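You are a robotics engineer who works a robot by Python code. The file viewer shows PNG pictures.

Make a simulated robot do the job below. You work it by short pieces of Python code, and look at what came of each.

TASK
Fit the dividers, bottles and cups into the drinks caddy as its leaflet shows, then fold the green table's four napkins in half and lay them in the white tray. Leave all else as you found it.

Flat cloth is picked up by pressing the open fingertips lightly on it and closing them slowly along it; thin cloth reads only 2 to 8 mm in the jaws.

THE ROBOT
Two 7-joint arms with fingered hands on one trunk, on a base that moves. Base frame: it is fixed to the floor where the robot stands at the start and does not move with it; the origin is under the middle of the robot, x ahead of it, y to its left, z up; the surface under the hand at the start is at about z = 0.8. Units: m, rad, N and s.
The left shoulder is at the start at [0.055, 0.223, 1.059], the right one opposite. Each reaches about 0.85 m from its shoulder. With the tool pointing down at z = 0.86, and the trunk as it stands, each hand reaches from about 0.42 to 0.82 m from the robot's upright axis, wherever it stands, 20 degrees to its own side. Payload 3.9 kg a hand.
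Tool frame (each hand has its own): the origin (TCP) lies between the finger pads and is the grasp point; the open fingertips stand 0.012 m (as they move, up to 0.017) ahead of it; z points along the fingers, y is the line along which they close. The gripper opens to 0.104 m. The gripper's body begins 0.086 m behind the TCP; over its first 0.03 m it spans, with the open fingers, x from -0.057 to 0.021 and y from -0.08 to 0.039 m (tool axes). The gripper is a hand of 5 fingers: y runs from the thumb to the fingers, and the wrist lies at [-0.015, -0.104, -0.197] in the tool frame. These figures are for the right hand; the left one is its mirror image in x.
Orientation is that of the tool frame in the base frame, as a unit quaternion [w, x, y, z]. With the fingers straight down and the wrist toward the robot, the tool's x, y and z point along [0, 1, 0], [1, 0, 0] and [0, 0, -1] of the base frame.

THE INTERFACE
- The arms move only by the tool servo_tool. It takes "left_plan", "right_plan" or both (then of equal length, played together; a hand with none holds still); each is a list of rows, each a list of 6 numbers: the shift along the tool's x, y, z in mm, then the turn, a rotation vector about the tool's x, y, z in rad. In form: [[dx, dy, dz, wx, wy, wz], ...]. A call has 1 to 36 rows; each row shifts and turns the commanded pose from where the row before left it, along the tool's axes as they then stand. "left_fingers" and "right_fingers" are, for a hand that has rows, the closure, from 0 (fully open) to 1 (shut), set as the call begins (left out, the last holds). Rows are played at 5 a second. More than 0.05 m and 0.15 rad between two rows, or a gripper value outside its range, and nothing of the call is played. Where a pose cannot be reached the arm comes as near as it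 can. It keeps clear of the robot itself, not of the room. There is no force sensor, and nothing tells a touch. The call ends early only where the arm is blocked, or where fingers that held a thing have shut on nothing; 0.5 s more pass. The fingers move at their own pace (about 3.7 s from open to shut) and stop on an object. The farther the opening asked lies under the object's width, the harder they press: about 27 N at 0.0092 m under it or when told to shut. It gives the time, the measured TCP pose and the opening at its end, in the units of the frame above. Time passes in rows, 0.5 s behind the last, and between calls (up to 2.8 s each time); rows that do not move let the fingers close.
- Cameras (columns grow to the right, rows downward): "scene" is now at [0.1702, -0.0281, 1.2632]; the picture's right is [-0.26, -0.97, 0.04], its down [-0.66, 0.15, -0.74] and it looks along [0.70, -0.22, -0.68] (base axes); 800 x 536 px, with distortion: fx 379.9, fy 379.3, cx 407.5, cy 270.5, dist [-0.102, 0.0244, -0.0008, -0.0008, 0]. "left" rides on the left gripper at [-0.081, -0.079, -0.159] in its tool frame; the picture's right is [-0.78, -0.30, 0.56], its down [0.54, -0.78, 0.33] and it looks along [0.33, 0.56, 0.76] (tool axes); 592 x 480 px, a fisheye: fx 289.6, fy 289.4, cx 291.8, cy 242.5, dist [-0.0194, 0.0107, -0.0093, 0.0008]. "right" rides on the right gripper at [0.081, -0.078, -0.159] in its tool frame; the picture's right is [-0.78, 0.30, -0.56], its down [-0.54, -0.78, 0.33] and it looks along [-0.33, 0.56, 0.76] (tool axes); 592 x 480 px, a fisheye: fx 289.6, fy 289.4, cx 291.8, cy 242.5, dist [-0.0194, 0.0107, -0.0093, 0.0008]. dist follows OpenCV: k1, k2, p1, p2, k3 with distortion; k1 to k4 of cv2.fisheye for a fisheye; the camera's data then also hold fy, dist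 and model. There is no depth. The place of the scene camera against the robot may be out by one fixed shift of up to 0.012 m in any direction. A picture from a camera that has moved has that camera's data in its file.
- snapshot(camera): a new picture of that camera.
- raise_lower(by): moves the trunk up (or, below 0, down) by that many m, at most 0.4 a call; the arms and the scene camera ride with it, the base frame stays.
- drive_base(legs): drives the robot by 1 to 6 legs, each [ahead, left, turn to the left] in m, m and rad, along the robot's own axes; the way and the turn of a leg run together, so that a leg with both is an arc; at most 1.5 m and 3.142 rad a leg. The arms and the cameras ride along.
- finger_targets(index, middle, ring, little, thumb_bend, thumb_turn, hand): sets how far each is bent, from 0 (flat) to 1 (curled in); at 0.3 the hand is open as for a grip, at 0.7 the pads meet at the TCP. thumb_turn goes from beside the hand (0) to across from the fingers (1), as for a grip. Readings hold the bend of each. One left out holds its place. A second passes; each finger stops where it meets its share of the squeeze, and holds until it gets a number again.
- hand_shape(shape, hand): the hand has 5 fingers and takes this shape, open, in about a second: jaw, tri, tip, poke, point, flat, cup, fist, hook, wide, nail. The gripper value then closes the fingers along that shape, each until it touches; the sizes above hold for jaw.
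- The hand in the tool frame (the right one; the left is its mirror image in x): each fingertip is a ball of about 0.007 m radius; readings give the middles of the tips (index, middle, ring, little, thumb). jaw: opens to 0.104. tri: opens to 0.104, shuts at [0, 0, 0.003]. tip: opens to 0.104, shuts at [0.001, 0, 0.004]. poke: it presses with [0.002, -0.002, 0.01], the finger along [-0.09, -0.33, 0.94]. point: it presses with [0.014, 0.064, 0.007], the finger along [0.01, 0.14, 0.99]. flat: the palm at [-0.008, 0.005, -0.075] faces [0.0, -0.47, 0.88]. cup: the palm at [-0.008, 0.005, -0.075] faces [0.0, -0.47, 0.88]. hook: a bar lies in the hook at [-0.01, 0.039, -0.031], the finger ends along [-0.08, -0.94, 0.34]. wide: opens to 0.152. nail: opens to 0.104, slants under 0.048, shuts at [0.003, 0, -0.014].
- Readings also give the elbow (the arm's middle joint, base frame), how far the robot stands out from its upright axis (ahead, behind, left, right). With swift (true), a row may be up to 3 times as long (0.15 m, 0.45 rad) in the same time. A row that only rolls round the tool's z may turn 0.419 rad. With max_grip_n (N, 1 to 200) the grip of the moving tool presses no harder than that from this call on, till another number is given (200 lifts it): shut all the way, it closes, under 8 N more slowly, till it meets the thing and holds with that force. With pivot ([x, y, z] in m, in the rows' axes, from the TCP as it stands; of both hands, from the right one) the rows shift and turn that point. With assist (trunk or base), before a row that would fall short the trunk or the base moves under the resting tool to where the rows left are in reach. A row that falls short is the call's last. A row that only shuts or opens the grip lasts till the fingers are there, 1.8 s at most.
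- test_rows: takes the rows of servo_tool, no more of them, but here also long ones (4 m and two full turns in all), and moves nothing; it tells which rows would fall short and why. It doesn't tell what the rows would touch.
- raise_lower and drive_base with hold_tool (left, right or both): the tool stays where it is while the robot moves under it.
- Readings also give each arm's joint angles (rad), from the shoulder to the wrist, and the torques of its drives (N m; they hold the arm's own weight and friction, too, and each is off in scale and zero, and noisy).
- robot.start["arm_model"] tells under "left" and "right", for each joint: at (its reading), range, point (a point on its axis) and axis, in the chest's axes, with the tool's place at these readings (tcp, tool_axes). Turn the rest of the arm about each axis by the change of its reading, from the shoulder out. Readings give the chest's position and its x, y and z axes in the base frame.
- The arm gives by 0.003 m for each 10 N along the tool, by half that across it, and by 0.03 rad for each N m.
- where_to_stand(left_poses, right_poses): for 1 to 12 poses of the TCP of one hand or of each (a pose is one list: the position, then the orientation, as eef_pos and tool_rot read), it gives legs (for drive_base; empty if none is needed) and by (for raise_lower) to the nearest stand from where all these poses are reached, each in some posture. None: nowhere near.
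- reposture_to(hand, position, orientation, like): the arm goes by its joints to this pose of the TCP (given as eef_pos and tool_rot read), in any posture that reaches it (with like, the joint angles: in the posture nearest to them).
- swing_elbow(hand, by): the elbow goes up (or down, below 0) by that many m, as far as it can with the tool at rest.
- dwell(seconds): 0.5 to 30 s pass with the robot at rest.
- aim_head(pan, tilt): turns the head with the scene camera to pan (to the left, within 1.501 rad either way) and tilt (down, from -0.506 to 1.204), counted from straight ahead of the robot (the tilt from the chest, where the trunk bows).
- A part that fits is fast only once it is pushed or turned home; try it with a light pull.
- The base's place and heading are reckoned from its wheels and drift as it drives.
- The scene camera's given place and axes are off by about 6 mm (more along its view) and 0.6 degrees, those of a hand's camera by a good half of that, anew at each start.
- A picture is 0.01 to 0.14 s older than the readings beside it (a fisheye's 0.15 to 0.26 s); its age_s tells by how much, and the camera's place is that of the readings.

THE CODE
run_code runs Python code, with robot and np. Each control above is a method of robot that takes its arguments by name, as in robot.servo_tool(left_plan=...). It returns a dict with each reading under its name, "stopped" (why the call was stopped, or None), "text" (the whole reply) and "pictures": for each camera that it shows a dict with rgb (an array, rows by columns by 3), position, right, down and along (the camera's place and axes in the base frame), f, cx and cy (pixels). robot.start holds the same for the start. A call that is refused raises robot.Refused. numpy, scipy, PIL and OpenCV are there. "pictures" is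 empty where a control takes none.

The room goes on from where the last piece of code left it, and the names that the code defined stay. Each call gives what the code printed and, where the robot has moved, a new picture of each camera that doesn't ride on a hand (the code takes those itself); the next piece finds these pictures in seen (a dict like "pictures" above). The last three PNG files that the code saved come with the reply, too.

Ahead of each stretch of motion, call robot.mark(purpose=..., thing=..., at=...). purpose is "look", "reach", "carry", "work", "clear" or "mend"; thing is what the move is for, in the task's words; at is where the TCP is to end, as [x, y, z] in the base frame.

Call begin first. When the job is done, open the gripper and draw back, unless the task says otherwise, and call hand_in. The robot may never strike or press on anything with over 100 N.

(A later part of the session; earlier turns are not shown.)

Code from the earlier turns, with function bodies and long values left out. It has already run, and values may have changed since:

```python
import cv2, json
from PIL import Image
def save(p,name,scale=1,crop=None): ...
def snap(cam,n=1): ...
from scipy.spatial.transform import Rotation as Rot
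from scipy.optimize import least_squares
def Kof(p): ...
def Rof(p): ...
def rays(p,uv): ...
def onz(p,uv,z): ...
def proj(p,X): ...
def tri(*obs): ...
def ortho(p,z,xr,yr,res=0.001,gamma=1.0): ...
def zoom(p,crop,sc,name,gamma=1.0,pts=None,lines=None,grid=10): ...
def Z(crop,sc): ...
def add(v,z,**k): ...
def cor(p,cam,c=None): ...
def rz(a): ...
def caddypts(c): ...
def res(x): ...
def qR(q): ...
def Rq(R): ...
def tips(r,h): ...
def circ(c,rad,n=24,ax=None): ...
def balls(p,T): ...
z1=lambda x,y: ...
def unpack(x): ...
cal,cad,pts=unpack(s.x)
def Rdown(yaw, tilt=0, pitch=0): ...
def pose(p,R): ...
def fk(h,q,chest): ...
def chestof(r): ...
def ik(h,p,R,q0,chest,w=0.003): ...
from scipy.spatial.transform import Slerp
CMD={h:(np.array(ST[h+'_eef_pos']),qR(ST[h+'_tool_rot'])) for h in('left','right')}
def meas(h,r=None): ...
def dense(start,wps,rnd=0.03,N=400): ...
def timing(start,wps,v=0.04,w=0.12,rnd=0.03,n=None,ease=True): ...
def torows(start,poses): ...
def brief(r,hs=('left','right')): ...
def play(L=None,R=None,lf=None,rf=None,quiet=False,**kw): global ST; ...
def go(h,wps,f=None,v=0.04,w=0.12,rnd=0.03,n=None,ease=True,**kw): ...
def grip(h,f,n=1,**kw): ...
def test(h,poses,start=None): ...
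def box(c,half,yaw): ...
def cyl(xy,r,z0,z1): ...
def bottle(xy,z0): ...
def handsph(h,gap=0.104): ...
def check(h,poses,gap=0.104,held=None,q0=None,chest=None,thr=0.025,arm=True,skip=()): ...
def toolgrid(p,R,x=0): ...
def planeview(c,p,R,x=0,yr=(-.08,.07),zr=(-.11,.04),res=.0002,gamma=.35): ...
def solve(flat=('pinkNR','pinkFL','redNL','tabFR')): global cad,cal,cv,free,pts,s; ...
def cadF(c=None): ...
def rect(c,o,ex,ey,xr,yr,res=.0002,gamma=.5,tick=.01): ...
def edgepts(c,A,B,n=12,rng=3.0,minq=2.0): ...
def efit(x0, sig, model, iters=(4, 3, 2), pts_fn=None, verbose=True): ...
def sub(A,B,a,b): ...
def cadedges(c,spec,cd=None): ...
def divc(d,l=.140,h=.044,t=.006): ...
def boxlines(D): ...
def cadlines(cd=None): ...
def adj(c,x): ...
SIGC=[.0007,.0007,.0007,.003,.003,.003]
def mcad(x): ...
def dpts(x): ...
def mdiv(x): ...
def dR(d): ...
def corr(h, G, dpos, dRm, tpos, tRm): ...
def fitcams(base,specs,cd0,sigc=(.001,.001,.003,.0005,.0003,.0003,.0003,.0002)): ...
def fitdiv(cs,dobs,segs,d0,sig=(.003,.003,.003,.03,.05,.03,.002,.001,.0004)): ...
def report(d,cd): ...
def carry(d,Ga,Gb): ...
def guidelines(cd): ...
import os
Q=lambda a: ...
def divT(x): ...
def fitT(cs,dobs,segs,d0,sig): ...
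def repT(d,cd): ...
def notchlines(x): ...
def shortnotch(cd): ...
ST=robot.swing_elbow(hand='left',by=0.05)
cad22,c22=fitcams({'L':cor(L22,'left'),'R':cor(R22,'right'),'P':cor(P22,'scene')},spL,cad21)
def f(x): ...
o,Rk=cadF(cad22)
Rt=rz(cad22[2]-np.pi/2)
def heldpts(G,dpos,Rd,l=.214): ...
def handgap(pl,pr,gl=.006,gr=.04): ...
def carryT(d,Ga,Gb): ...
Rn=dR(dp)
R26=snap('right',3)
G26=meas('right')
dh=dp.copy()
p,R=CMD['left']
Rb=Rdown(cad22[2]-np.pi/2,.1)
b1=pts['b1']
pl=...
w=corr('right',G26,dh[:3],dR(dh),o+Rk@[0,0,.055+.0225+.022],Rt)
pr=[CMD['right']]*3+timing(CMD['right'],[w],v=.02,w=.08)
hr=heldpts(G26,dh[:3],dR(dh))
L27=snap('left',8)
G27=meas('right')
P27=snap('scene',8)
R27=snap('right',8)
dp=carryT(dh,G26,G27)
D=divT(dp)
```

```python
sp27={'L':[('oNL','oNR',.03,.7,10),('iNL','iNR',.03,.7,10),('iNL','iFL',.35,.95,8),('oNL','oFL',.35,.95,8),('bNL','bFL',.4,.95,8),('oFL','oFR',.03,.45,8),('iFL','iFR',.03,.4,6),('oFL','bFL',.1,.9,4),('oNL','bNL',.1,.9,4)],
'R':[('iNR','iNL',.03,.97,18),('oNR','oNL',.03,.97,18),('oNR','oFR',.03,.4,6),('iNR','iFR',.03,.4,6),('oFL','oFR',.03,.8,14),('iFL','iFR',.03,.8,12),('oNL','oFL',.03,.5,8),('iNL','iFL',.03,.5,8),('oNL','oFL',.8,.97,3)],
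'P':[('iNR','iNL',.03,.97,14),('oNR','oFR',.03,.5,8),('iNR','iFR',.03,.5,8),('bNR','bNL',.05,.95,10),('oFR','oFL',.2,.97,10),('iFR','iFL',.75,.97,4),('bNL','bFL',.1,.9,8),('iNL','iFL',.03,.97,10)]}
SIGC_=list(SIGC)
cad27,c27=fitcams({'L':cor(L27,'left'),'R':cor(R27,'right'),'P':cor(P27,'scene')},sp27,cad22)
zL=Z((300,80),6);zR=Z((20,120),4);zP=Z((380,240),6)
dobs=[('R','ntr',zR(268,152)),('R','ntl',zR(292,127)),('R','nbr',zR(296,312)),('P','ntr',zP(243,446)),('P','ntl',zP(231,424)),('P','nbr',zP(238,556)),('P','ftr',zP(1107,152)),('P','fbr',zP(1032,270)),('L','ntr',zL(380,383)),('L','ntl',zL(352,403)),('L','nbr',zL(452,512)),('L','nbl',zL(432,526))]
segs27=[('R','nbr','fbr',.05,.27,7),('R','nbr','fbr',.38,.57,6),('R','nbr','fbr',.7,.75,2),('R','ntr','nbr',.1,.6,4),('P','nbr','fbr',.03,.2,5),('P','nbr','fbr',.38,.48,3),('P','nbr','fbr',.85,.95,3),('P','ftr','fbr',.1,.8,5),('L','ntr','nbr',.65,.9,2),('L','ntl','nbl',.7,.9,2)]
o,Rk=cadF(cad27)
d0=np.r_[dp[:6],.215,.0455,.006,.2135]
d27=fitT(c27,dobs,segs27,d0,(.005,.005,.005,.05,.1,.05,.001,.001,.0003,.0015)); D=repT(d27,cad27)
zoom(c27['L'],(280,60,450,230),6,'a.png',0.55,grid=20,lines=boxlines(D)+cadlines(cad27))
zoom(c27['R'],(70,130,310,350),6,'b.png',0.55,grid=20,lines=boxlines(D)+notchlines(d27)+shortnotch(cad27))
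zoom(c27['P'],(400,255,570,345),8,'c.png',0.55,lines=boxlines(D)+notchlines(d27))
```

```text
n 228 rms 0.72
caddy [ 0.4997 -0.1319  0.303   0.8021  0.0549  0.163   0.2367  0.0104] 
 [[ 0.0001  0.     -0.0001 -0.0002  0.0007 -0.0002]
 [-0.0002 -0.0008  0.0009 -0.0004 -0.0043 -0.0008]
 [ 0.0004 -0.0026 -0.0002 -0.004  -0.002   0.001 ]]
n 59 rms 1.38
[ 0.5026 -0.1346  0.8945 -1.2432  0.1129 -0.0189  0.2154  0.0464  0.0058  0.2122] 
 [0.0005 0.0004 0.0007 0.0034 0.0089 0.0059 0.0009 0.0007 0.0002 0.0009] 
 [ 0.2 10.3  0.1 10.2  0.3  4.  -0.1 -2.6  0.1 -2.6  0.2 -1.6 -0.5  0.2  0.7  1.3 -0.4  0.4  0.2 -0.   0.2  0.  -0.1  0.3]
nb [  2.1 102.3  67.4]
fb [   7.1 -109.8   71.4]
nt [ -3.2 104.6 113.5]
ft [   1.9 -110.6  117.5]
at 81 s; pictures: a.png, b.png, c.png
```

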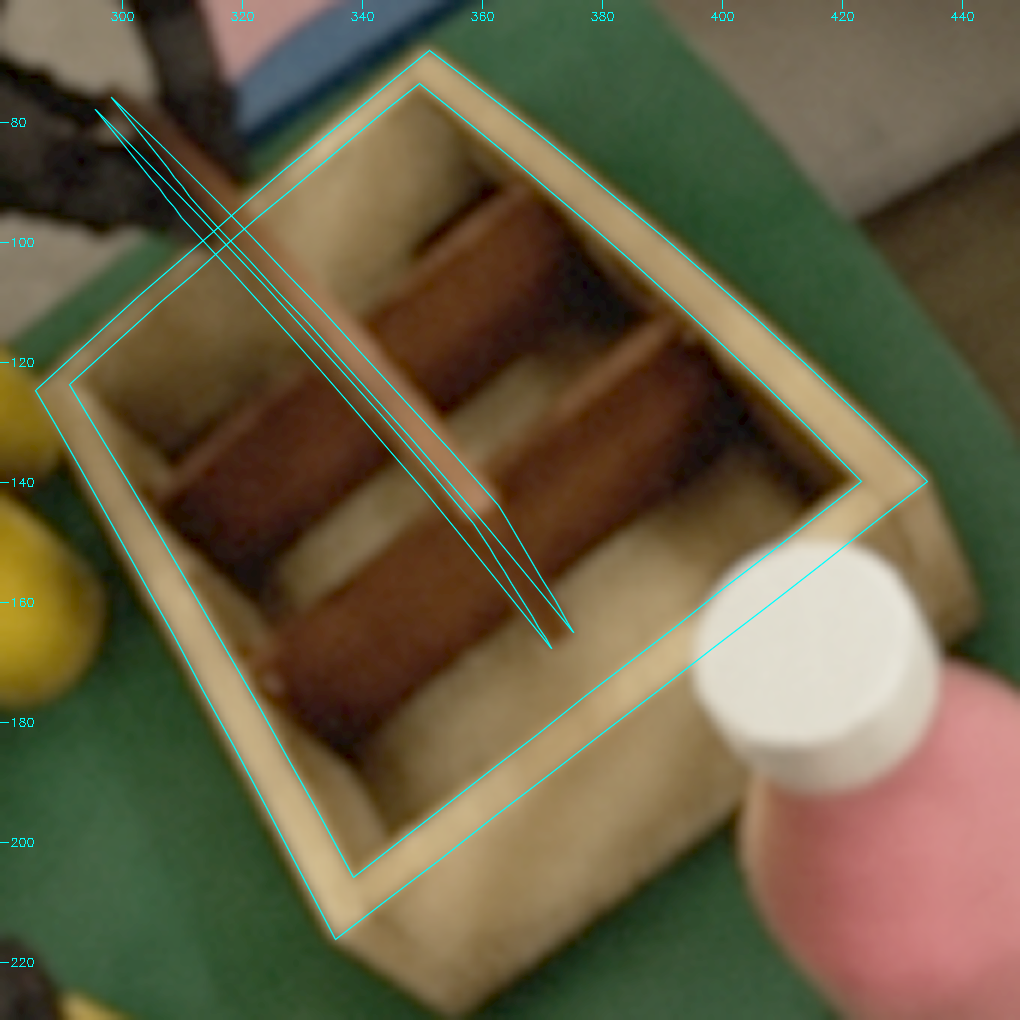

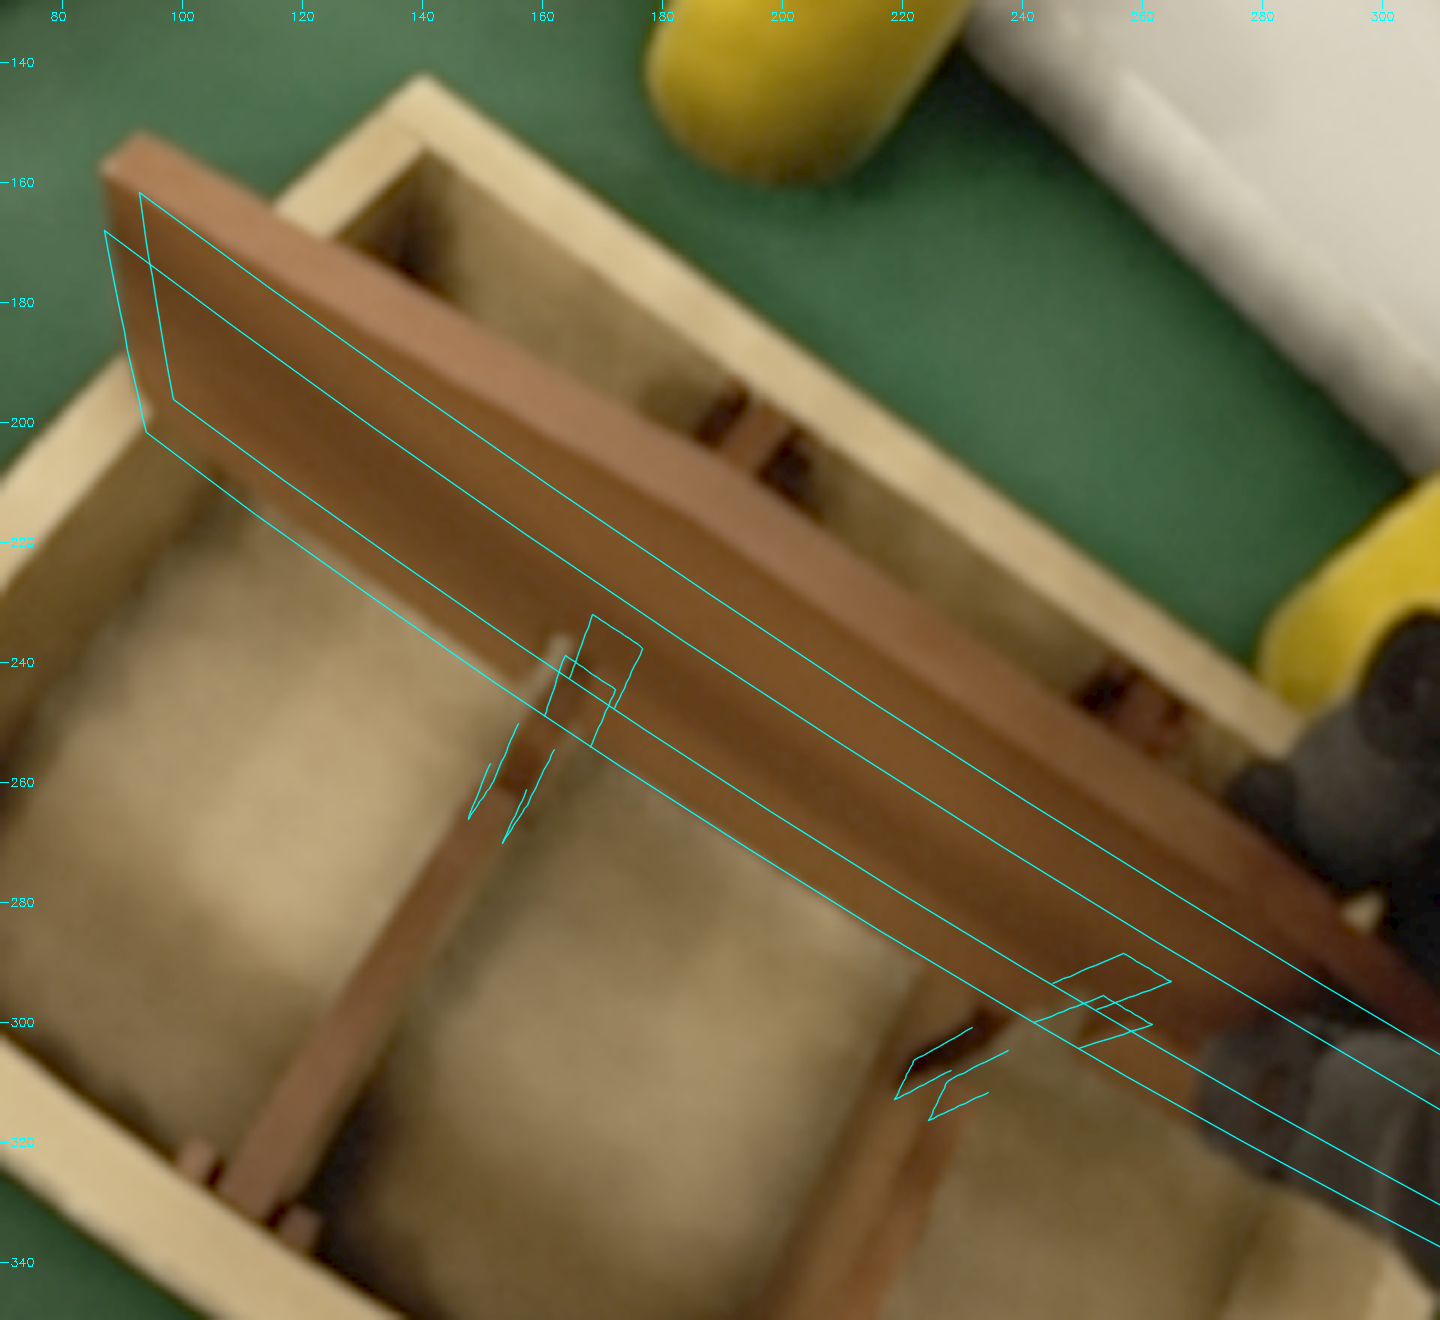

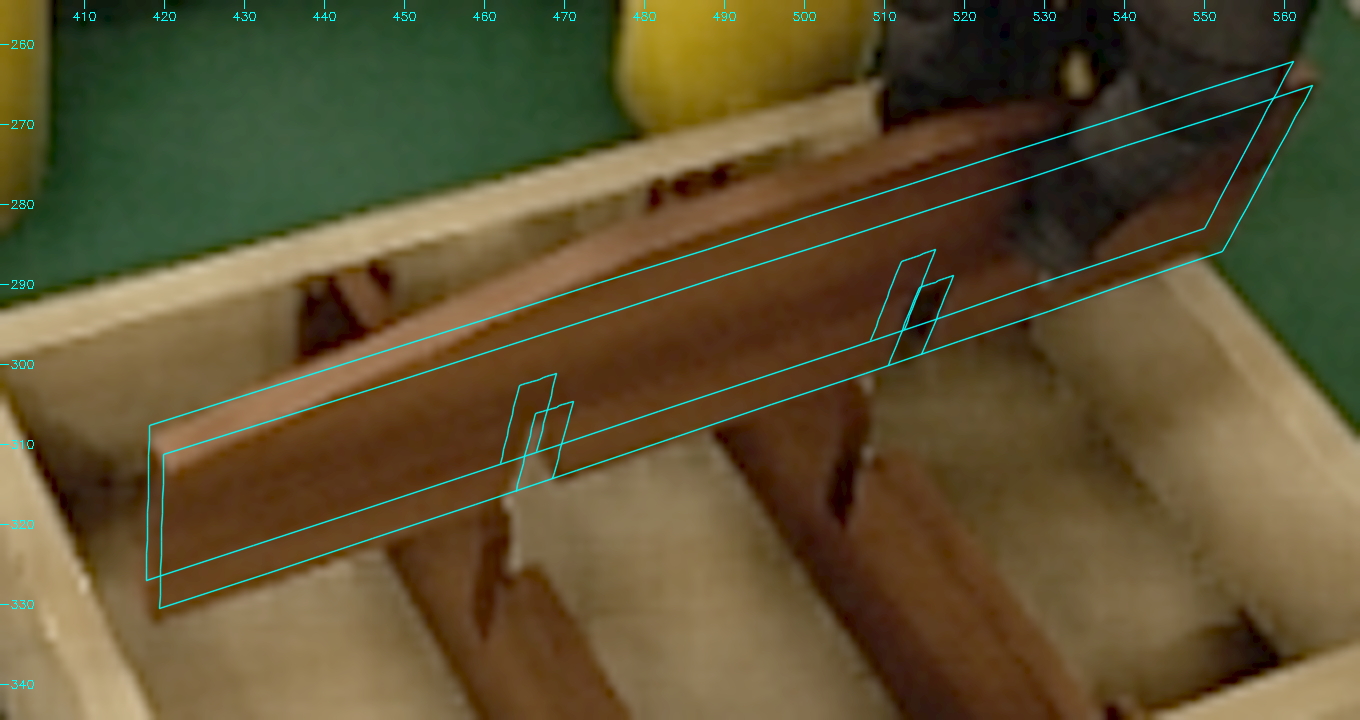

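```python
for cam,old in(('left',L27),('scene',P27),('right',R27)):
    r_=robot.snapshot(camera=cam); q=r_['pictures'][cam]; print(cam,r_['taken'],q['age_s'],q['position']-old['position'],np.abs(cv2.GaussianBlur(q['rgb'].astype(float)-old['rgb'],(0,0),1.5)).max())
for n in ('ntr','ntl','nbr'):
    ob={k:(c27[k],np.array(u)) for k,m,u in dobs if m==n}
    for pr_ in('LP','LR','PR'):
        if all(k in ob for k in pr_):
            X,e=tri(*[ob[k] for k in pr_]); print(n,pr_,np.round(Rk.T@(X-o)*1000,1),e)
zoom(c27['R'],(20,120,400,450),4,'b.png',0.55,grid=20,lines=cadlines(cad27))
zoom(c27['P'],(380,240,600,420),6,'c.png',0.55,lines=cadlines(cad27))
```

```text
left  0.169 [0. 0. 0.] 4.441552159207092
scene  0.098 [0. 0. 0.] 4.153088516526755
right  0.188 [0. 0. 0.] 12.750695009585788
ntr LP [ -7.4 104.4 111.5] [array([1.1, 0.4]), array([ 0.4, -1. ])]
ntr LR [ -5.2 108.1 118.1] [array([-1.6,  0.3]), array([-2.3,  1.7])]
ntr PR [ -6.8 106.9 116. ] [array([-1.6, -3.1]), array([-2.9,  6.3])]
ntl LP [ -0.9 104.4 111.7] [array([1.3, 0.5]), array([ 0.5, -1.2])]
ntl LR [  1.  108.3 118.6] [array([-1.3,  0.2]), array([-1.9,  1.3])]
ntl PR [ -1.  107.1 116.6] [array([-1.5, -3.2]), array([-3. ,  6.2])]
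nbr LP [ -1.2 102.1  65.7] [array([0.9, 0.3]), array([ 0.4, -0.8])]
nbr LR [ -0.1 103.8  69.8] [array([-0.5,  0.1]), array([-0.6,  0.5])]
nbr PR [ -0.5 103.7  66.9] [array([-0.9, -1.4]), array([-0.9,  2.8])]
at 81 s; pictures: b.png, c.png
```

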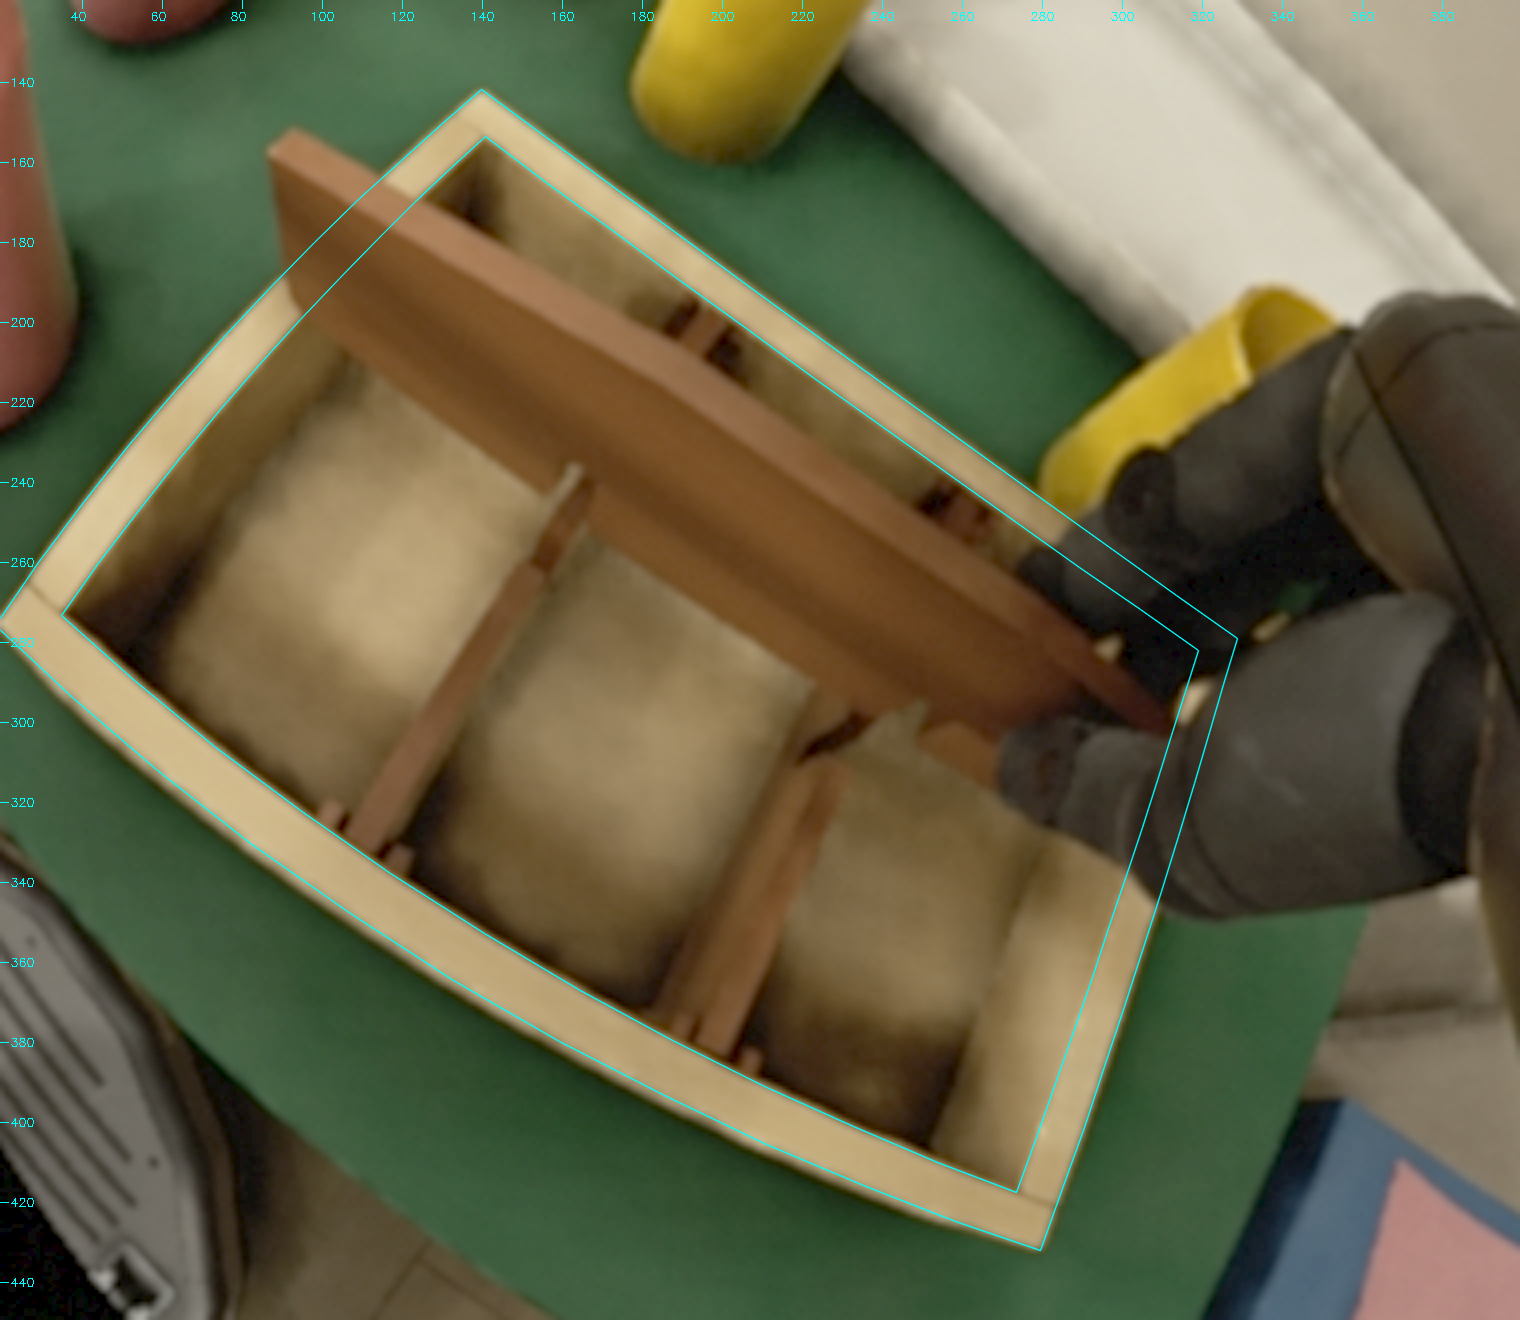

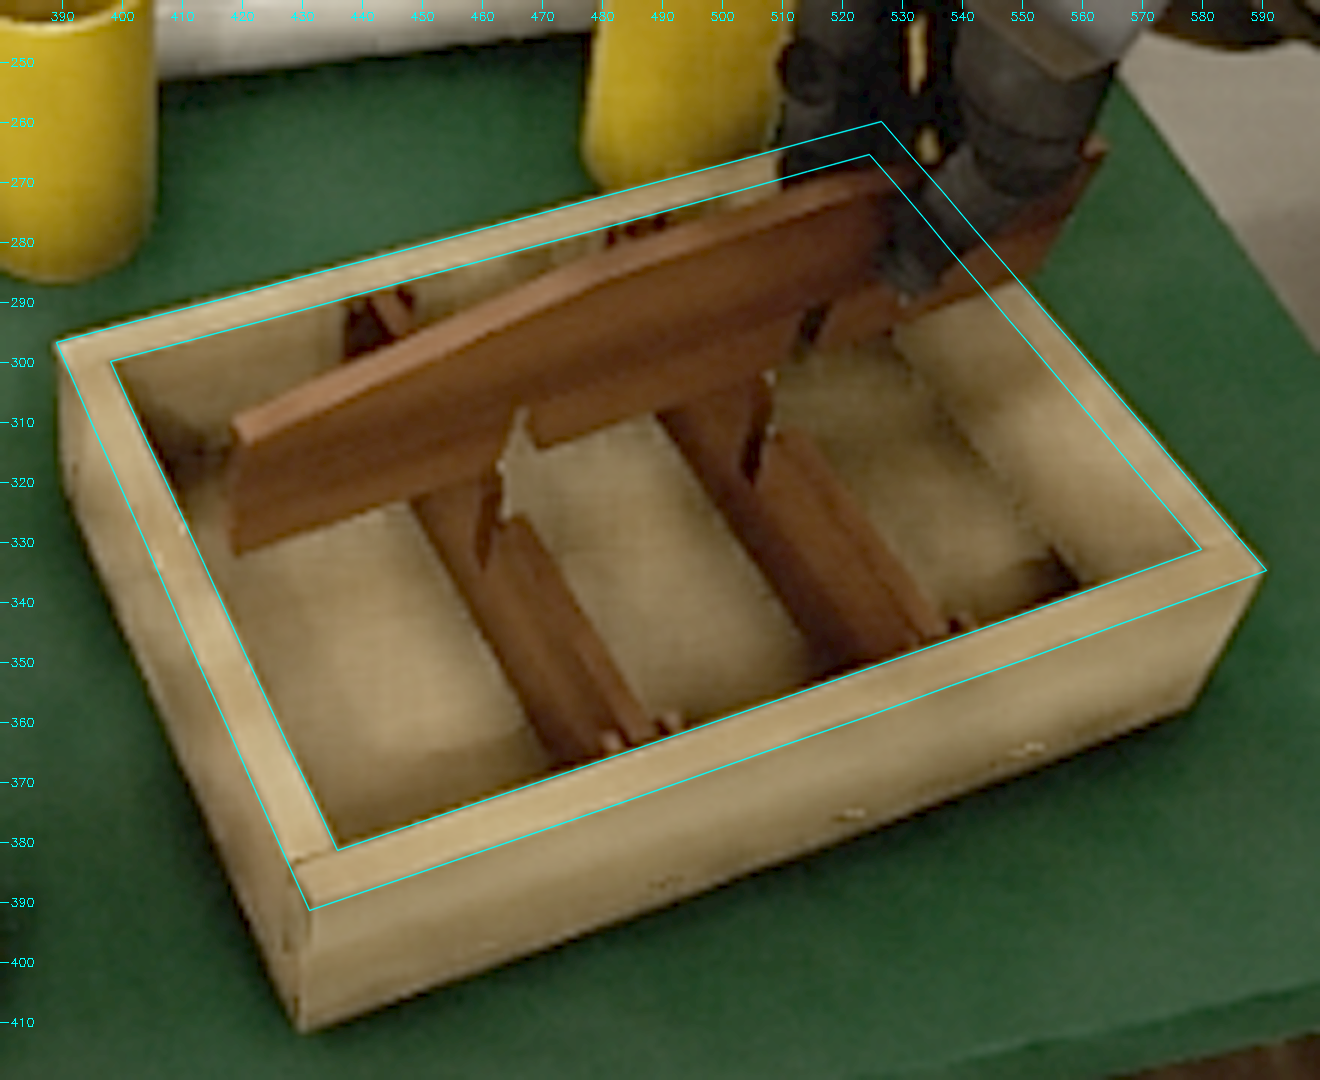

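```python
def jointfit(base,specs,dobs,segs,cd,d0,sigd,sc=3,iters=(5,3,2)):
    ks=list(base); n=len(ks); mul={'L':1,'R':1.5,'P':2.5}
    def cams(x): return {k:adj(base[k],x[3+6*i:9+6*i]) for i,k in enumerate(ks)}
    def cdx(x): return np.r_[x[:3],cd[3:]]
    def m(x):
        cs=cams(x); out=[]; D=divT(x[3+6*n:])
        for k in ks: out+=cadedges(cs[k],specs[k],cdx(x))
        return out+[(cs[k],*sub(D[a],D[b],t0,t1),nn) for k,a,b,t0,t1,nn in segs]
    def dpts(x):
        cs=cams(x); D=divT(x[3+6*n:]); return np.concatenate([(proj(cs[k],D[nn])[0]-u)/.7 for k,nn,u in dobs]) if dobs else np.zeros(0)
    x,sd=efit(np.r_[cd[:3],np.zeros(6*n),d0],np.r_[.001,.001,.003,np.concatenate([np.array(SIGC)*mul[k]*sc for k in ks]),sigd],m,iters,dpts)
    print(x[:3],'\n',x[3:3+6*n].reshape(n,6),'\n',x[3+6*n:],'\n',sd[3+6*n:],'\n',np.round(dpts(x)*.7,1))
    return cdx(x),cams(x),x[3+6*n:]
b27={'L':cor(L27,'left'),'R':cor(R27,'right'),'P':cor(P27,'scene')}
def f(x):
    D=divT(x); return np.r_[np.concatenate([(proj(c27[k],D[n])[0]-u)/.7 for k,n,u in dobs]),(x[6:]-[.215,.0455,.006,.2135])/[.001,.001,.0002,.002]]
d0=least_squares(f,d27).x; print(d0)
cad27,c27,d27=jointfit(b27,sp27,dobs,segs27,cad27,d0,(.005,.005,.005,.05,.1,.05,.001,.001,.0003,.0015)); D=repT(d27,cad27)
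zoom(c27['R'],(20,120,400,450),4,'b.png',0.55,grid=20,lines=cadlines(cad27)+boxlines(D)+notchlines(d27))
```

```text
[ 0.5012 -0.1322  0.8984 -1.2547  0.0929 -0.0234  0.2156  0.047   0.006   0.2107]
n 287 rms 0.85
[ 0.4992 -0.1321  0.3045] 
 [[-0.0021  0.0008  0.0007  0.0014  0.0086 -0.0046]
 [-0.0014 -0.0004  0.0002  0.0011 -0.0013 -0.0037]
 [ 0.0011 -0.0046 -0.0008 -0.0082 -0.003   0.0014]] 
 [ 0.5    -0.1321  0.8983 -1.2638  0.0814 -0.0102  0.2156  0.0475  0.0058  0.2093] 
 [0.001  0.0009 0.0007 0.004  0.0078 0.0067 0.0009 0.0007 0.0002 0.0009] 
 [-0.4  0.3 -0.2  0.6 -0.8 -0.7 -3.  -5.5 -2.7 -5.4 -1.1 -3.2 -0.3  0.1  0.1  2.9 -1.7  0.1 -1.2 -0.2 -0.3 -0.5 -0.7 -0.3]
nb [  2.5 104.1  71.5]
fb [   2.9 -105.2   73.6]
nt [ -1.4 107.8 118.8]
ft [  -0.9 -107.9  121. ]
at 81 s; pictures: b.png
```

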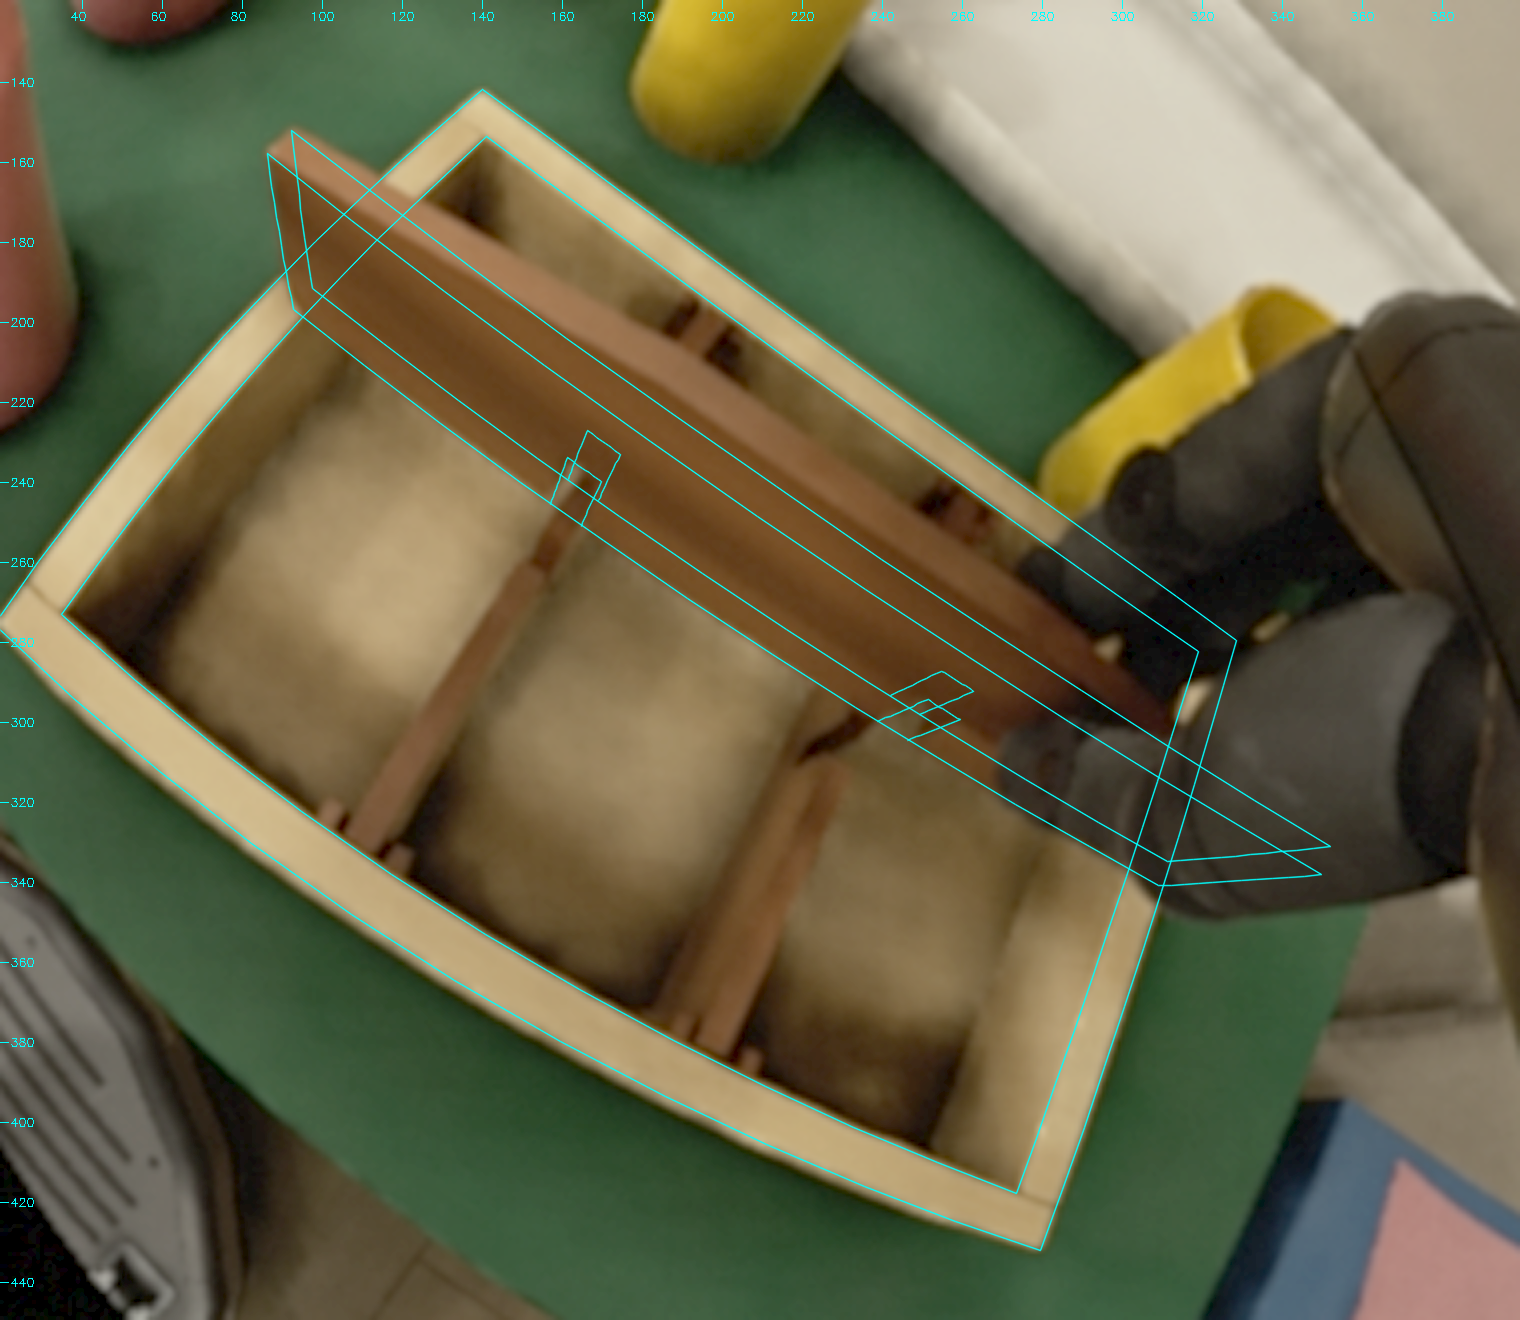

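```python
grip('right',1.0,max_grip_n=10)
print(ST['right_fingertips'])
outs=[]
for i in range(2):
    q=(snap('left',2),snap('right',2),snap('scene',2)); outs.append(q)
    if i==0: ST=robot.dwell(seconds=.5); print(ST['right_fingertips'])
rows=[]
for q in [(L27,R27,P27)]+outs:
    ims=[]
    for c_,cr,sc_ in zip(q,((320,100,400,180),(70,130,170,230),(400,280,480,360)),(5,4,5)):
        zoom(c_,cr,sc_,'t.png',.55,grid=20); ims.append(np.array(Image.open('t.png')))
    rows.append(np.hstack(ims))
os.remove('t.png'); Image.fromarray(np.vstack(rows)).save('a.png')
```

```text
right pos [ 0.5159 -0.1816  0.9179] err mm [-1.   1.   1.2] rot err [-0.    -0.002 -0.003] gap 0.0 elbow [0.225, -0.446, 1.229] 
   q [-0.562, 2.356, 0.656, 2.056, 1.372, -0.592, 0.99] tq [12.63, 4.47, 6.06, -3.01, -0.44, 0.59, 0.06]
[[0.0073, 0.0076, 0.0051], [-0.011, 0.0075, 0.0042], [-0.0265, 0.0051, 0.0003], [-0.0415, 0.0031, -0.0124], [-0.0022, -0.0083, 0.0039]]
[[0.0073, 0.0078, 0.0056], [-0.0107, 0.0075, 0.0056], [-0.0271, 0.0046, 0.0002], [-0.0422, 0.0027, -0.0124], [-0.0023, -0.009, 0.0029]]
at 82 s; pictures: scene, a.png
```

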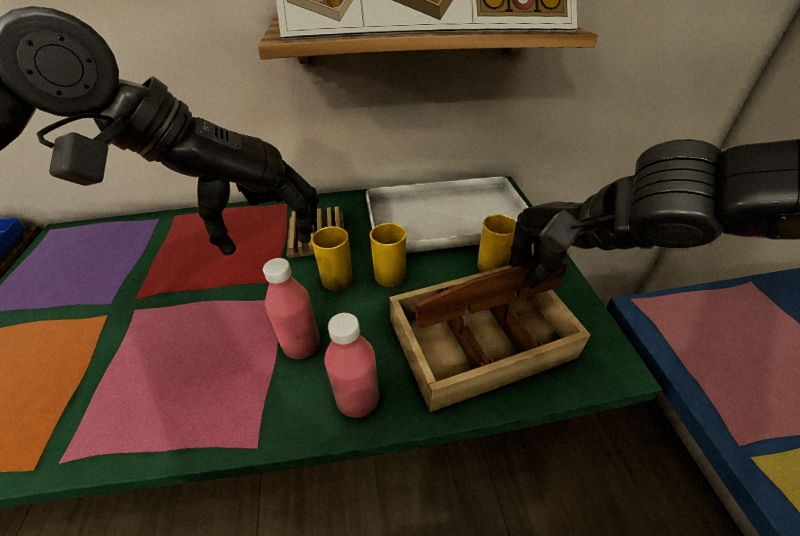

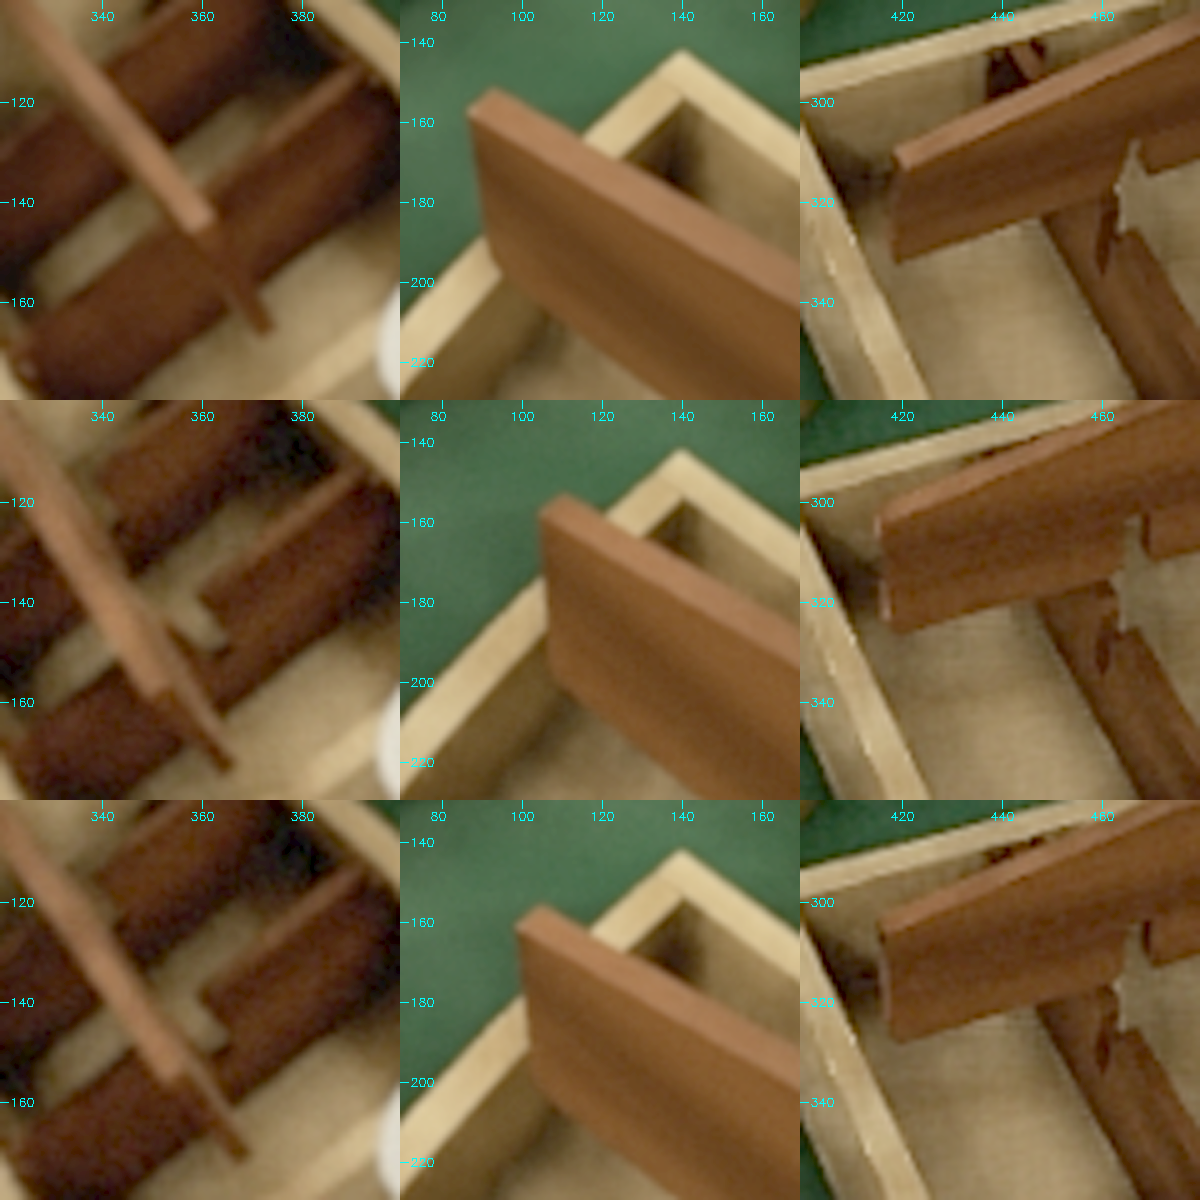

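```python
L28=snap('left',8); G28=meas('right'); P28=snap('scene',8); R28=snap('right',8)
cad28,c28=fitcams({'L':cor(L28,'left'),'R':cor(R28,'right'),'P':cor(P28,'scene')},sp27,cad27)
zoom(c28['L'],(280,60,400,190),9,'a.png',0.55,grid=20)
zoom(c28['R'],(70,130,310,350),6,'b.png',0.55,grid=20)
zoom(c28['P'],(400,255,570,345),8,'c.png',0.55)
```

```text
n 228 rms 0.71
caddy [ 0.4992 -0.132   0.3031  0.8022  0.0547  0.1631  0.2368  0.0105] 
 [[ 0.0003 -0.0001  0.0001 -0.0001  0.0018  0.0003]
 [-0.0004 -0.0002  0.0007  0.0002 -0.0044 -0.0006]
 [ 0.0006 -0.0021 -0.0004 -0.004  -0.0021  0.001 ]]
at 82 s; pictures: a.png, b.png, c.png
```

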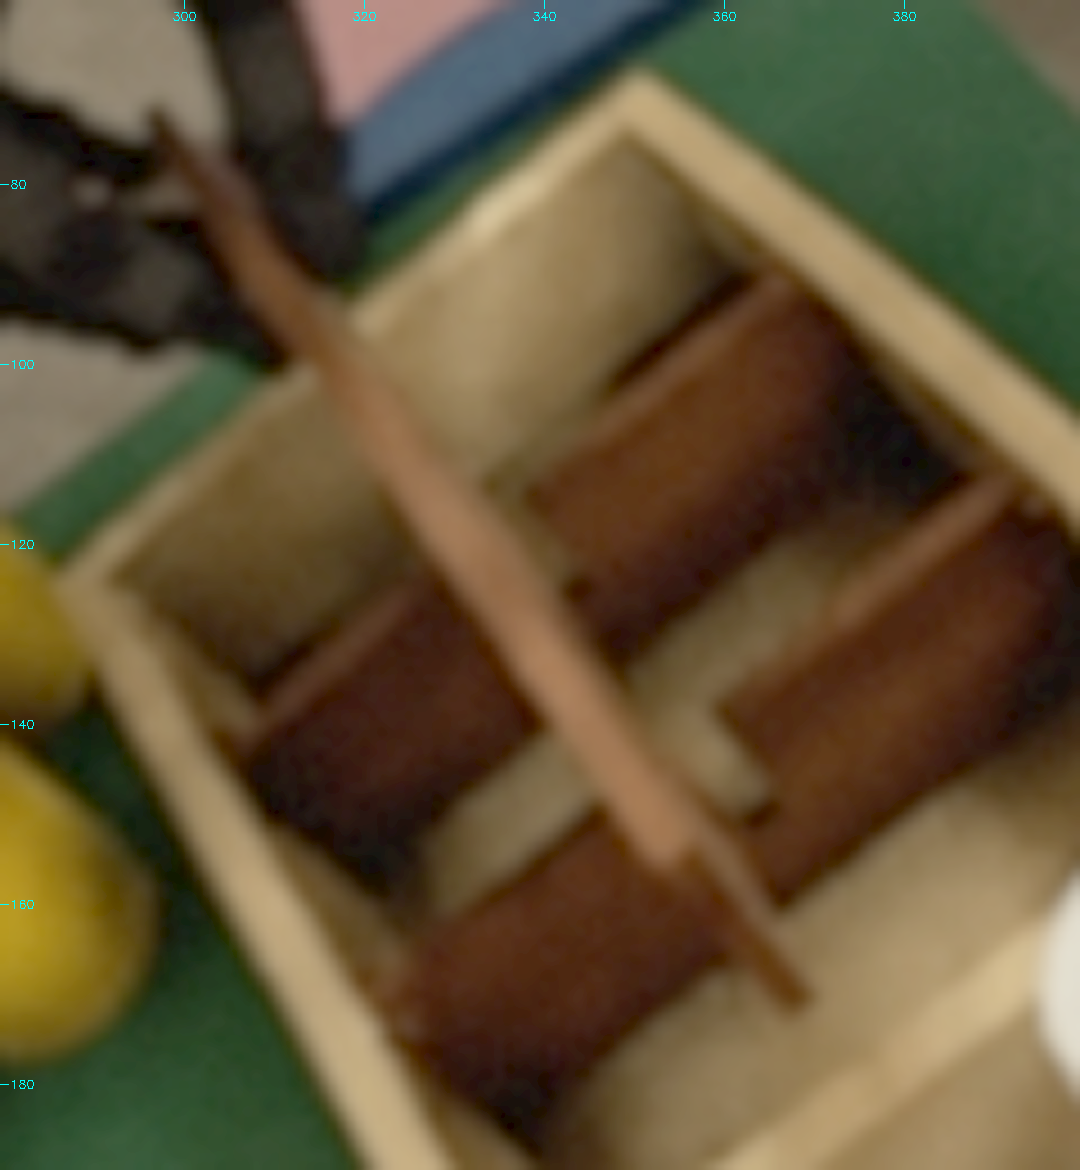

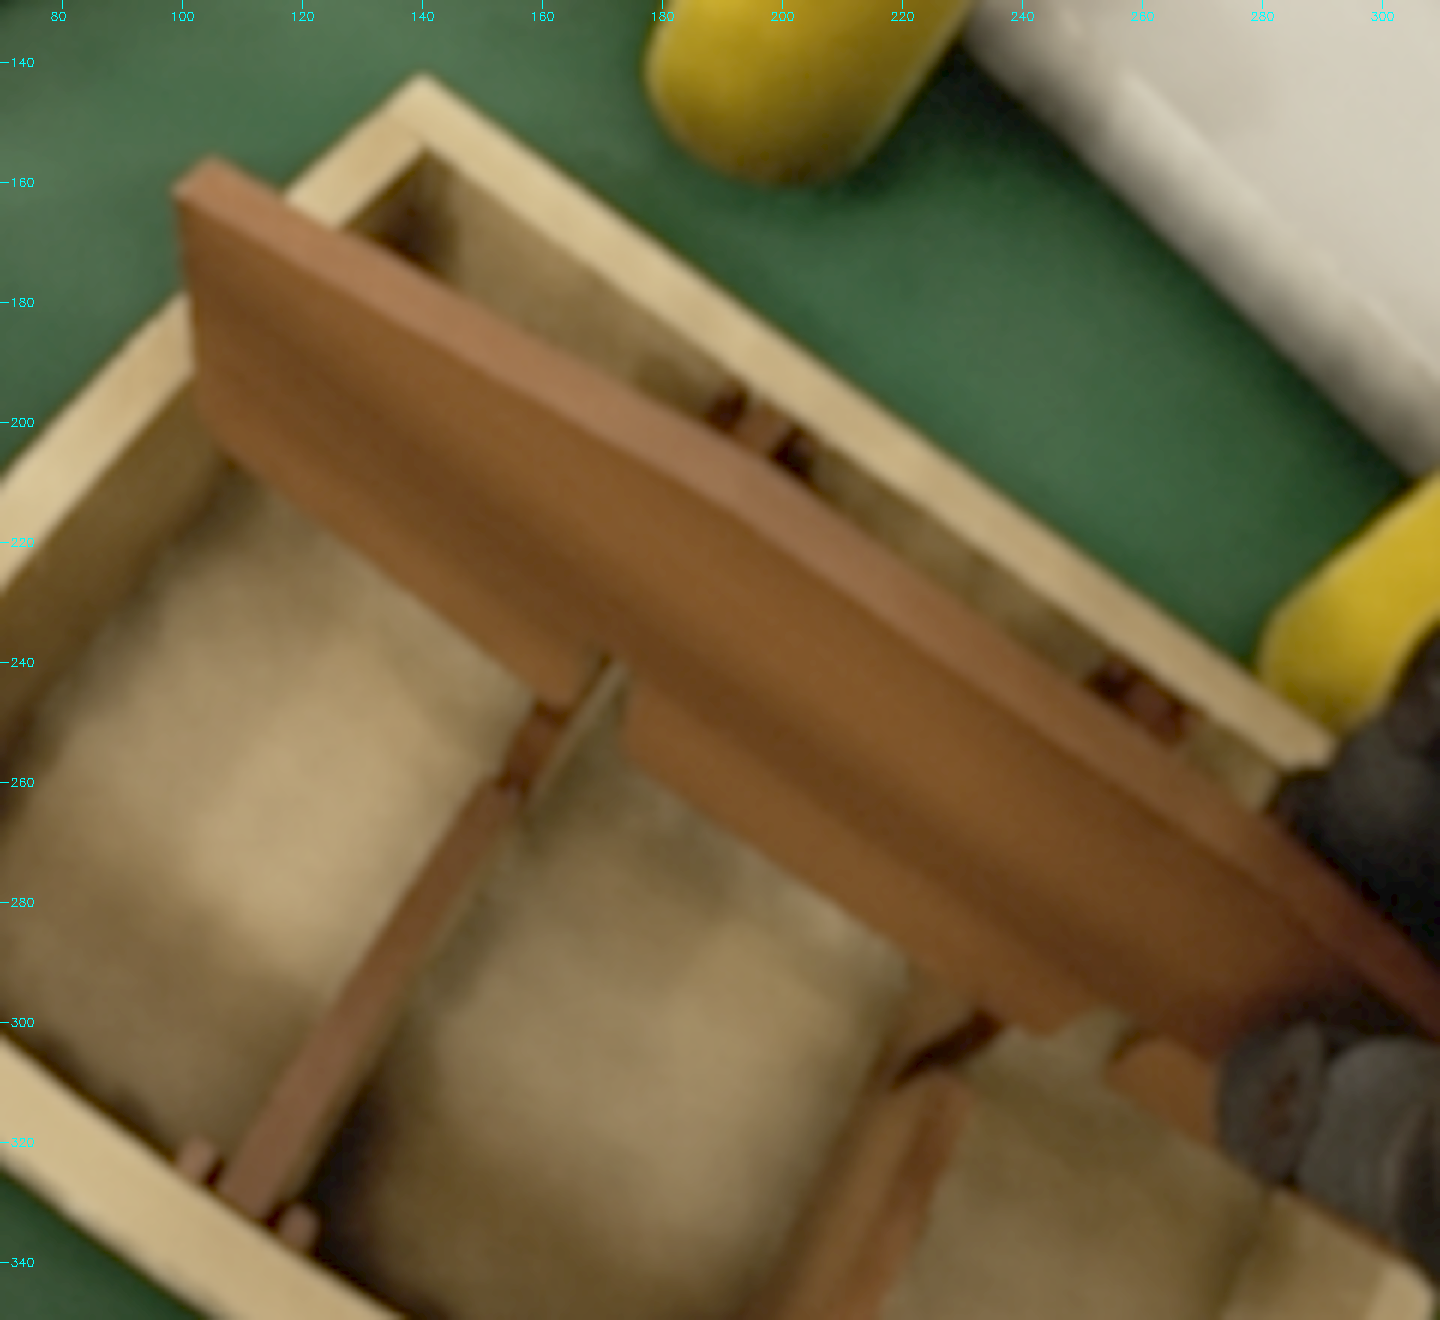

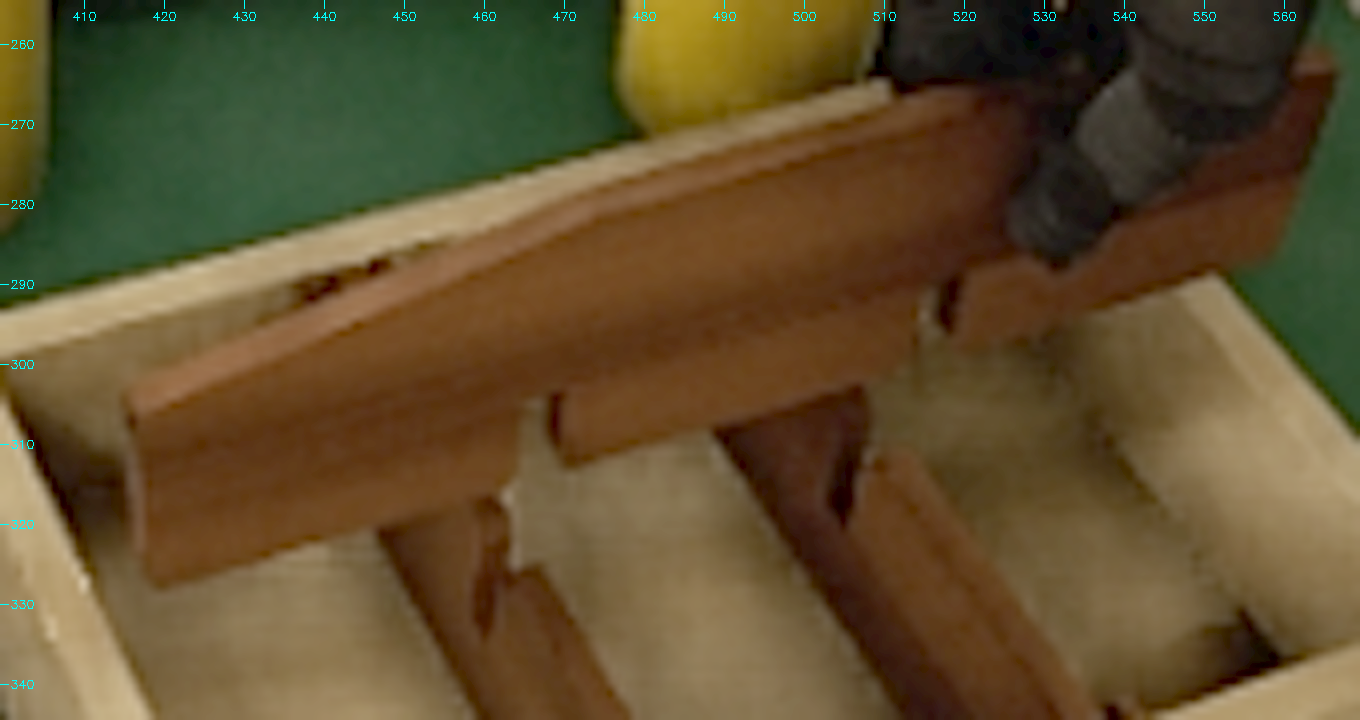

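```python
L29=cor(snap('left',4),'left');R29=cor(snap('right',4),'right');P29=cor(snap('scene',4),'scene')
save(L29,'L.png',2);save(R29,'R.png',2);save(P29,'P.png',2)
```

```text
at 82 s; pictures: L.png, R.png, P.png
```

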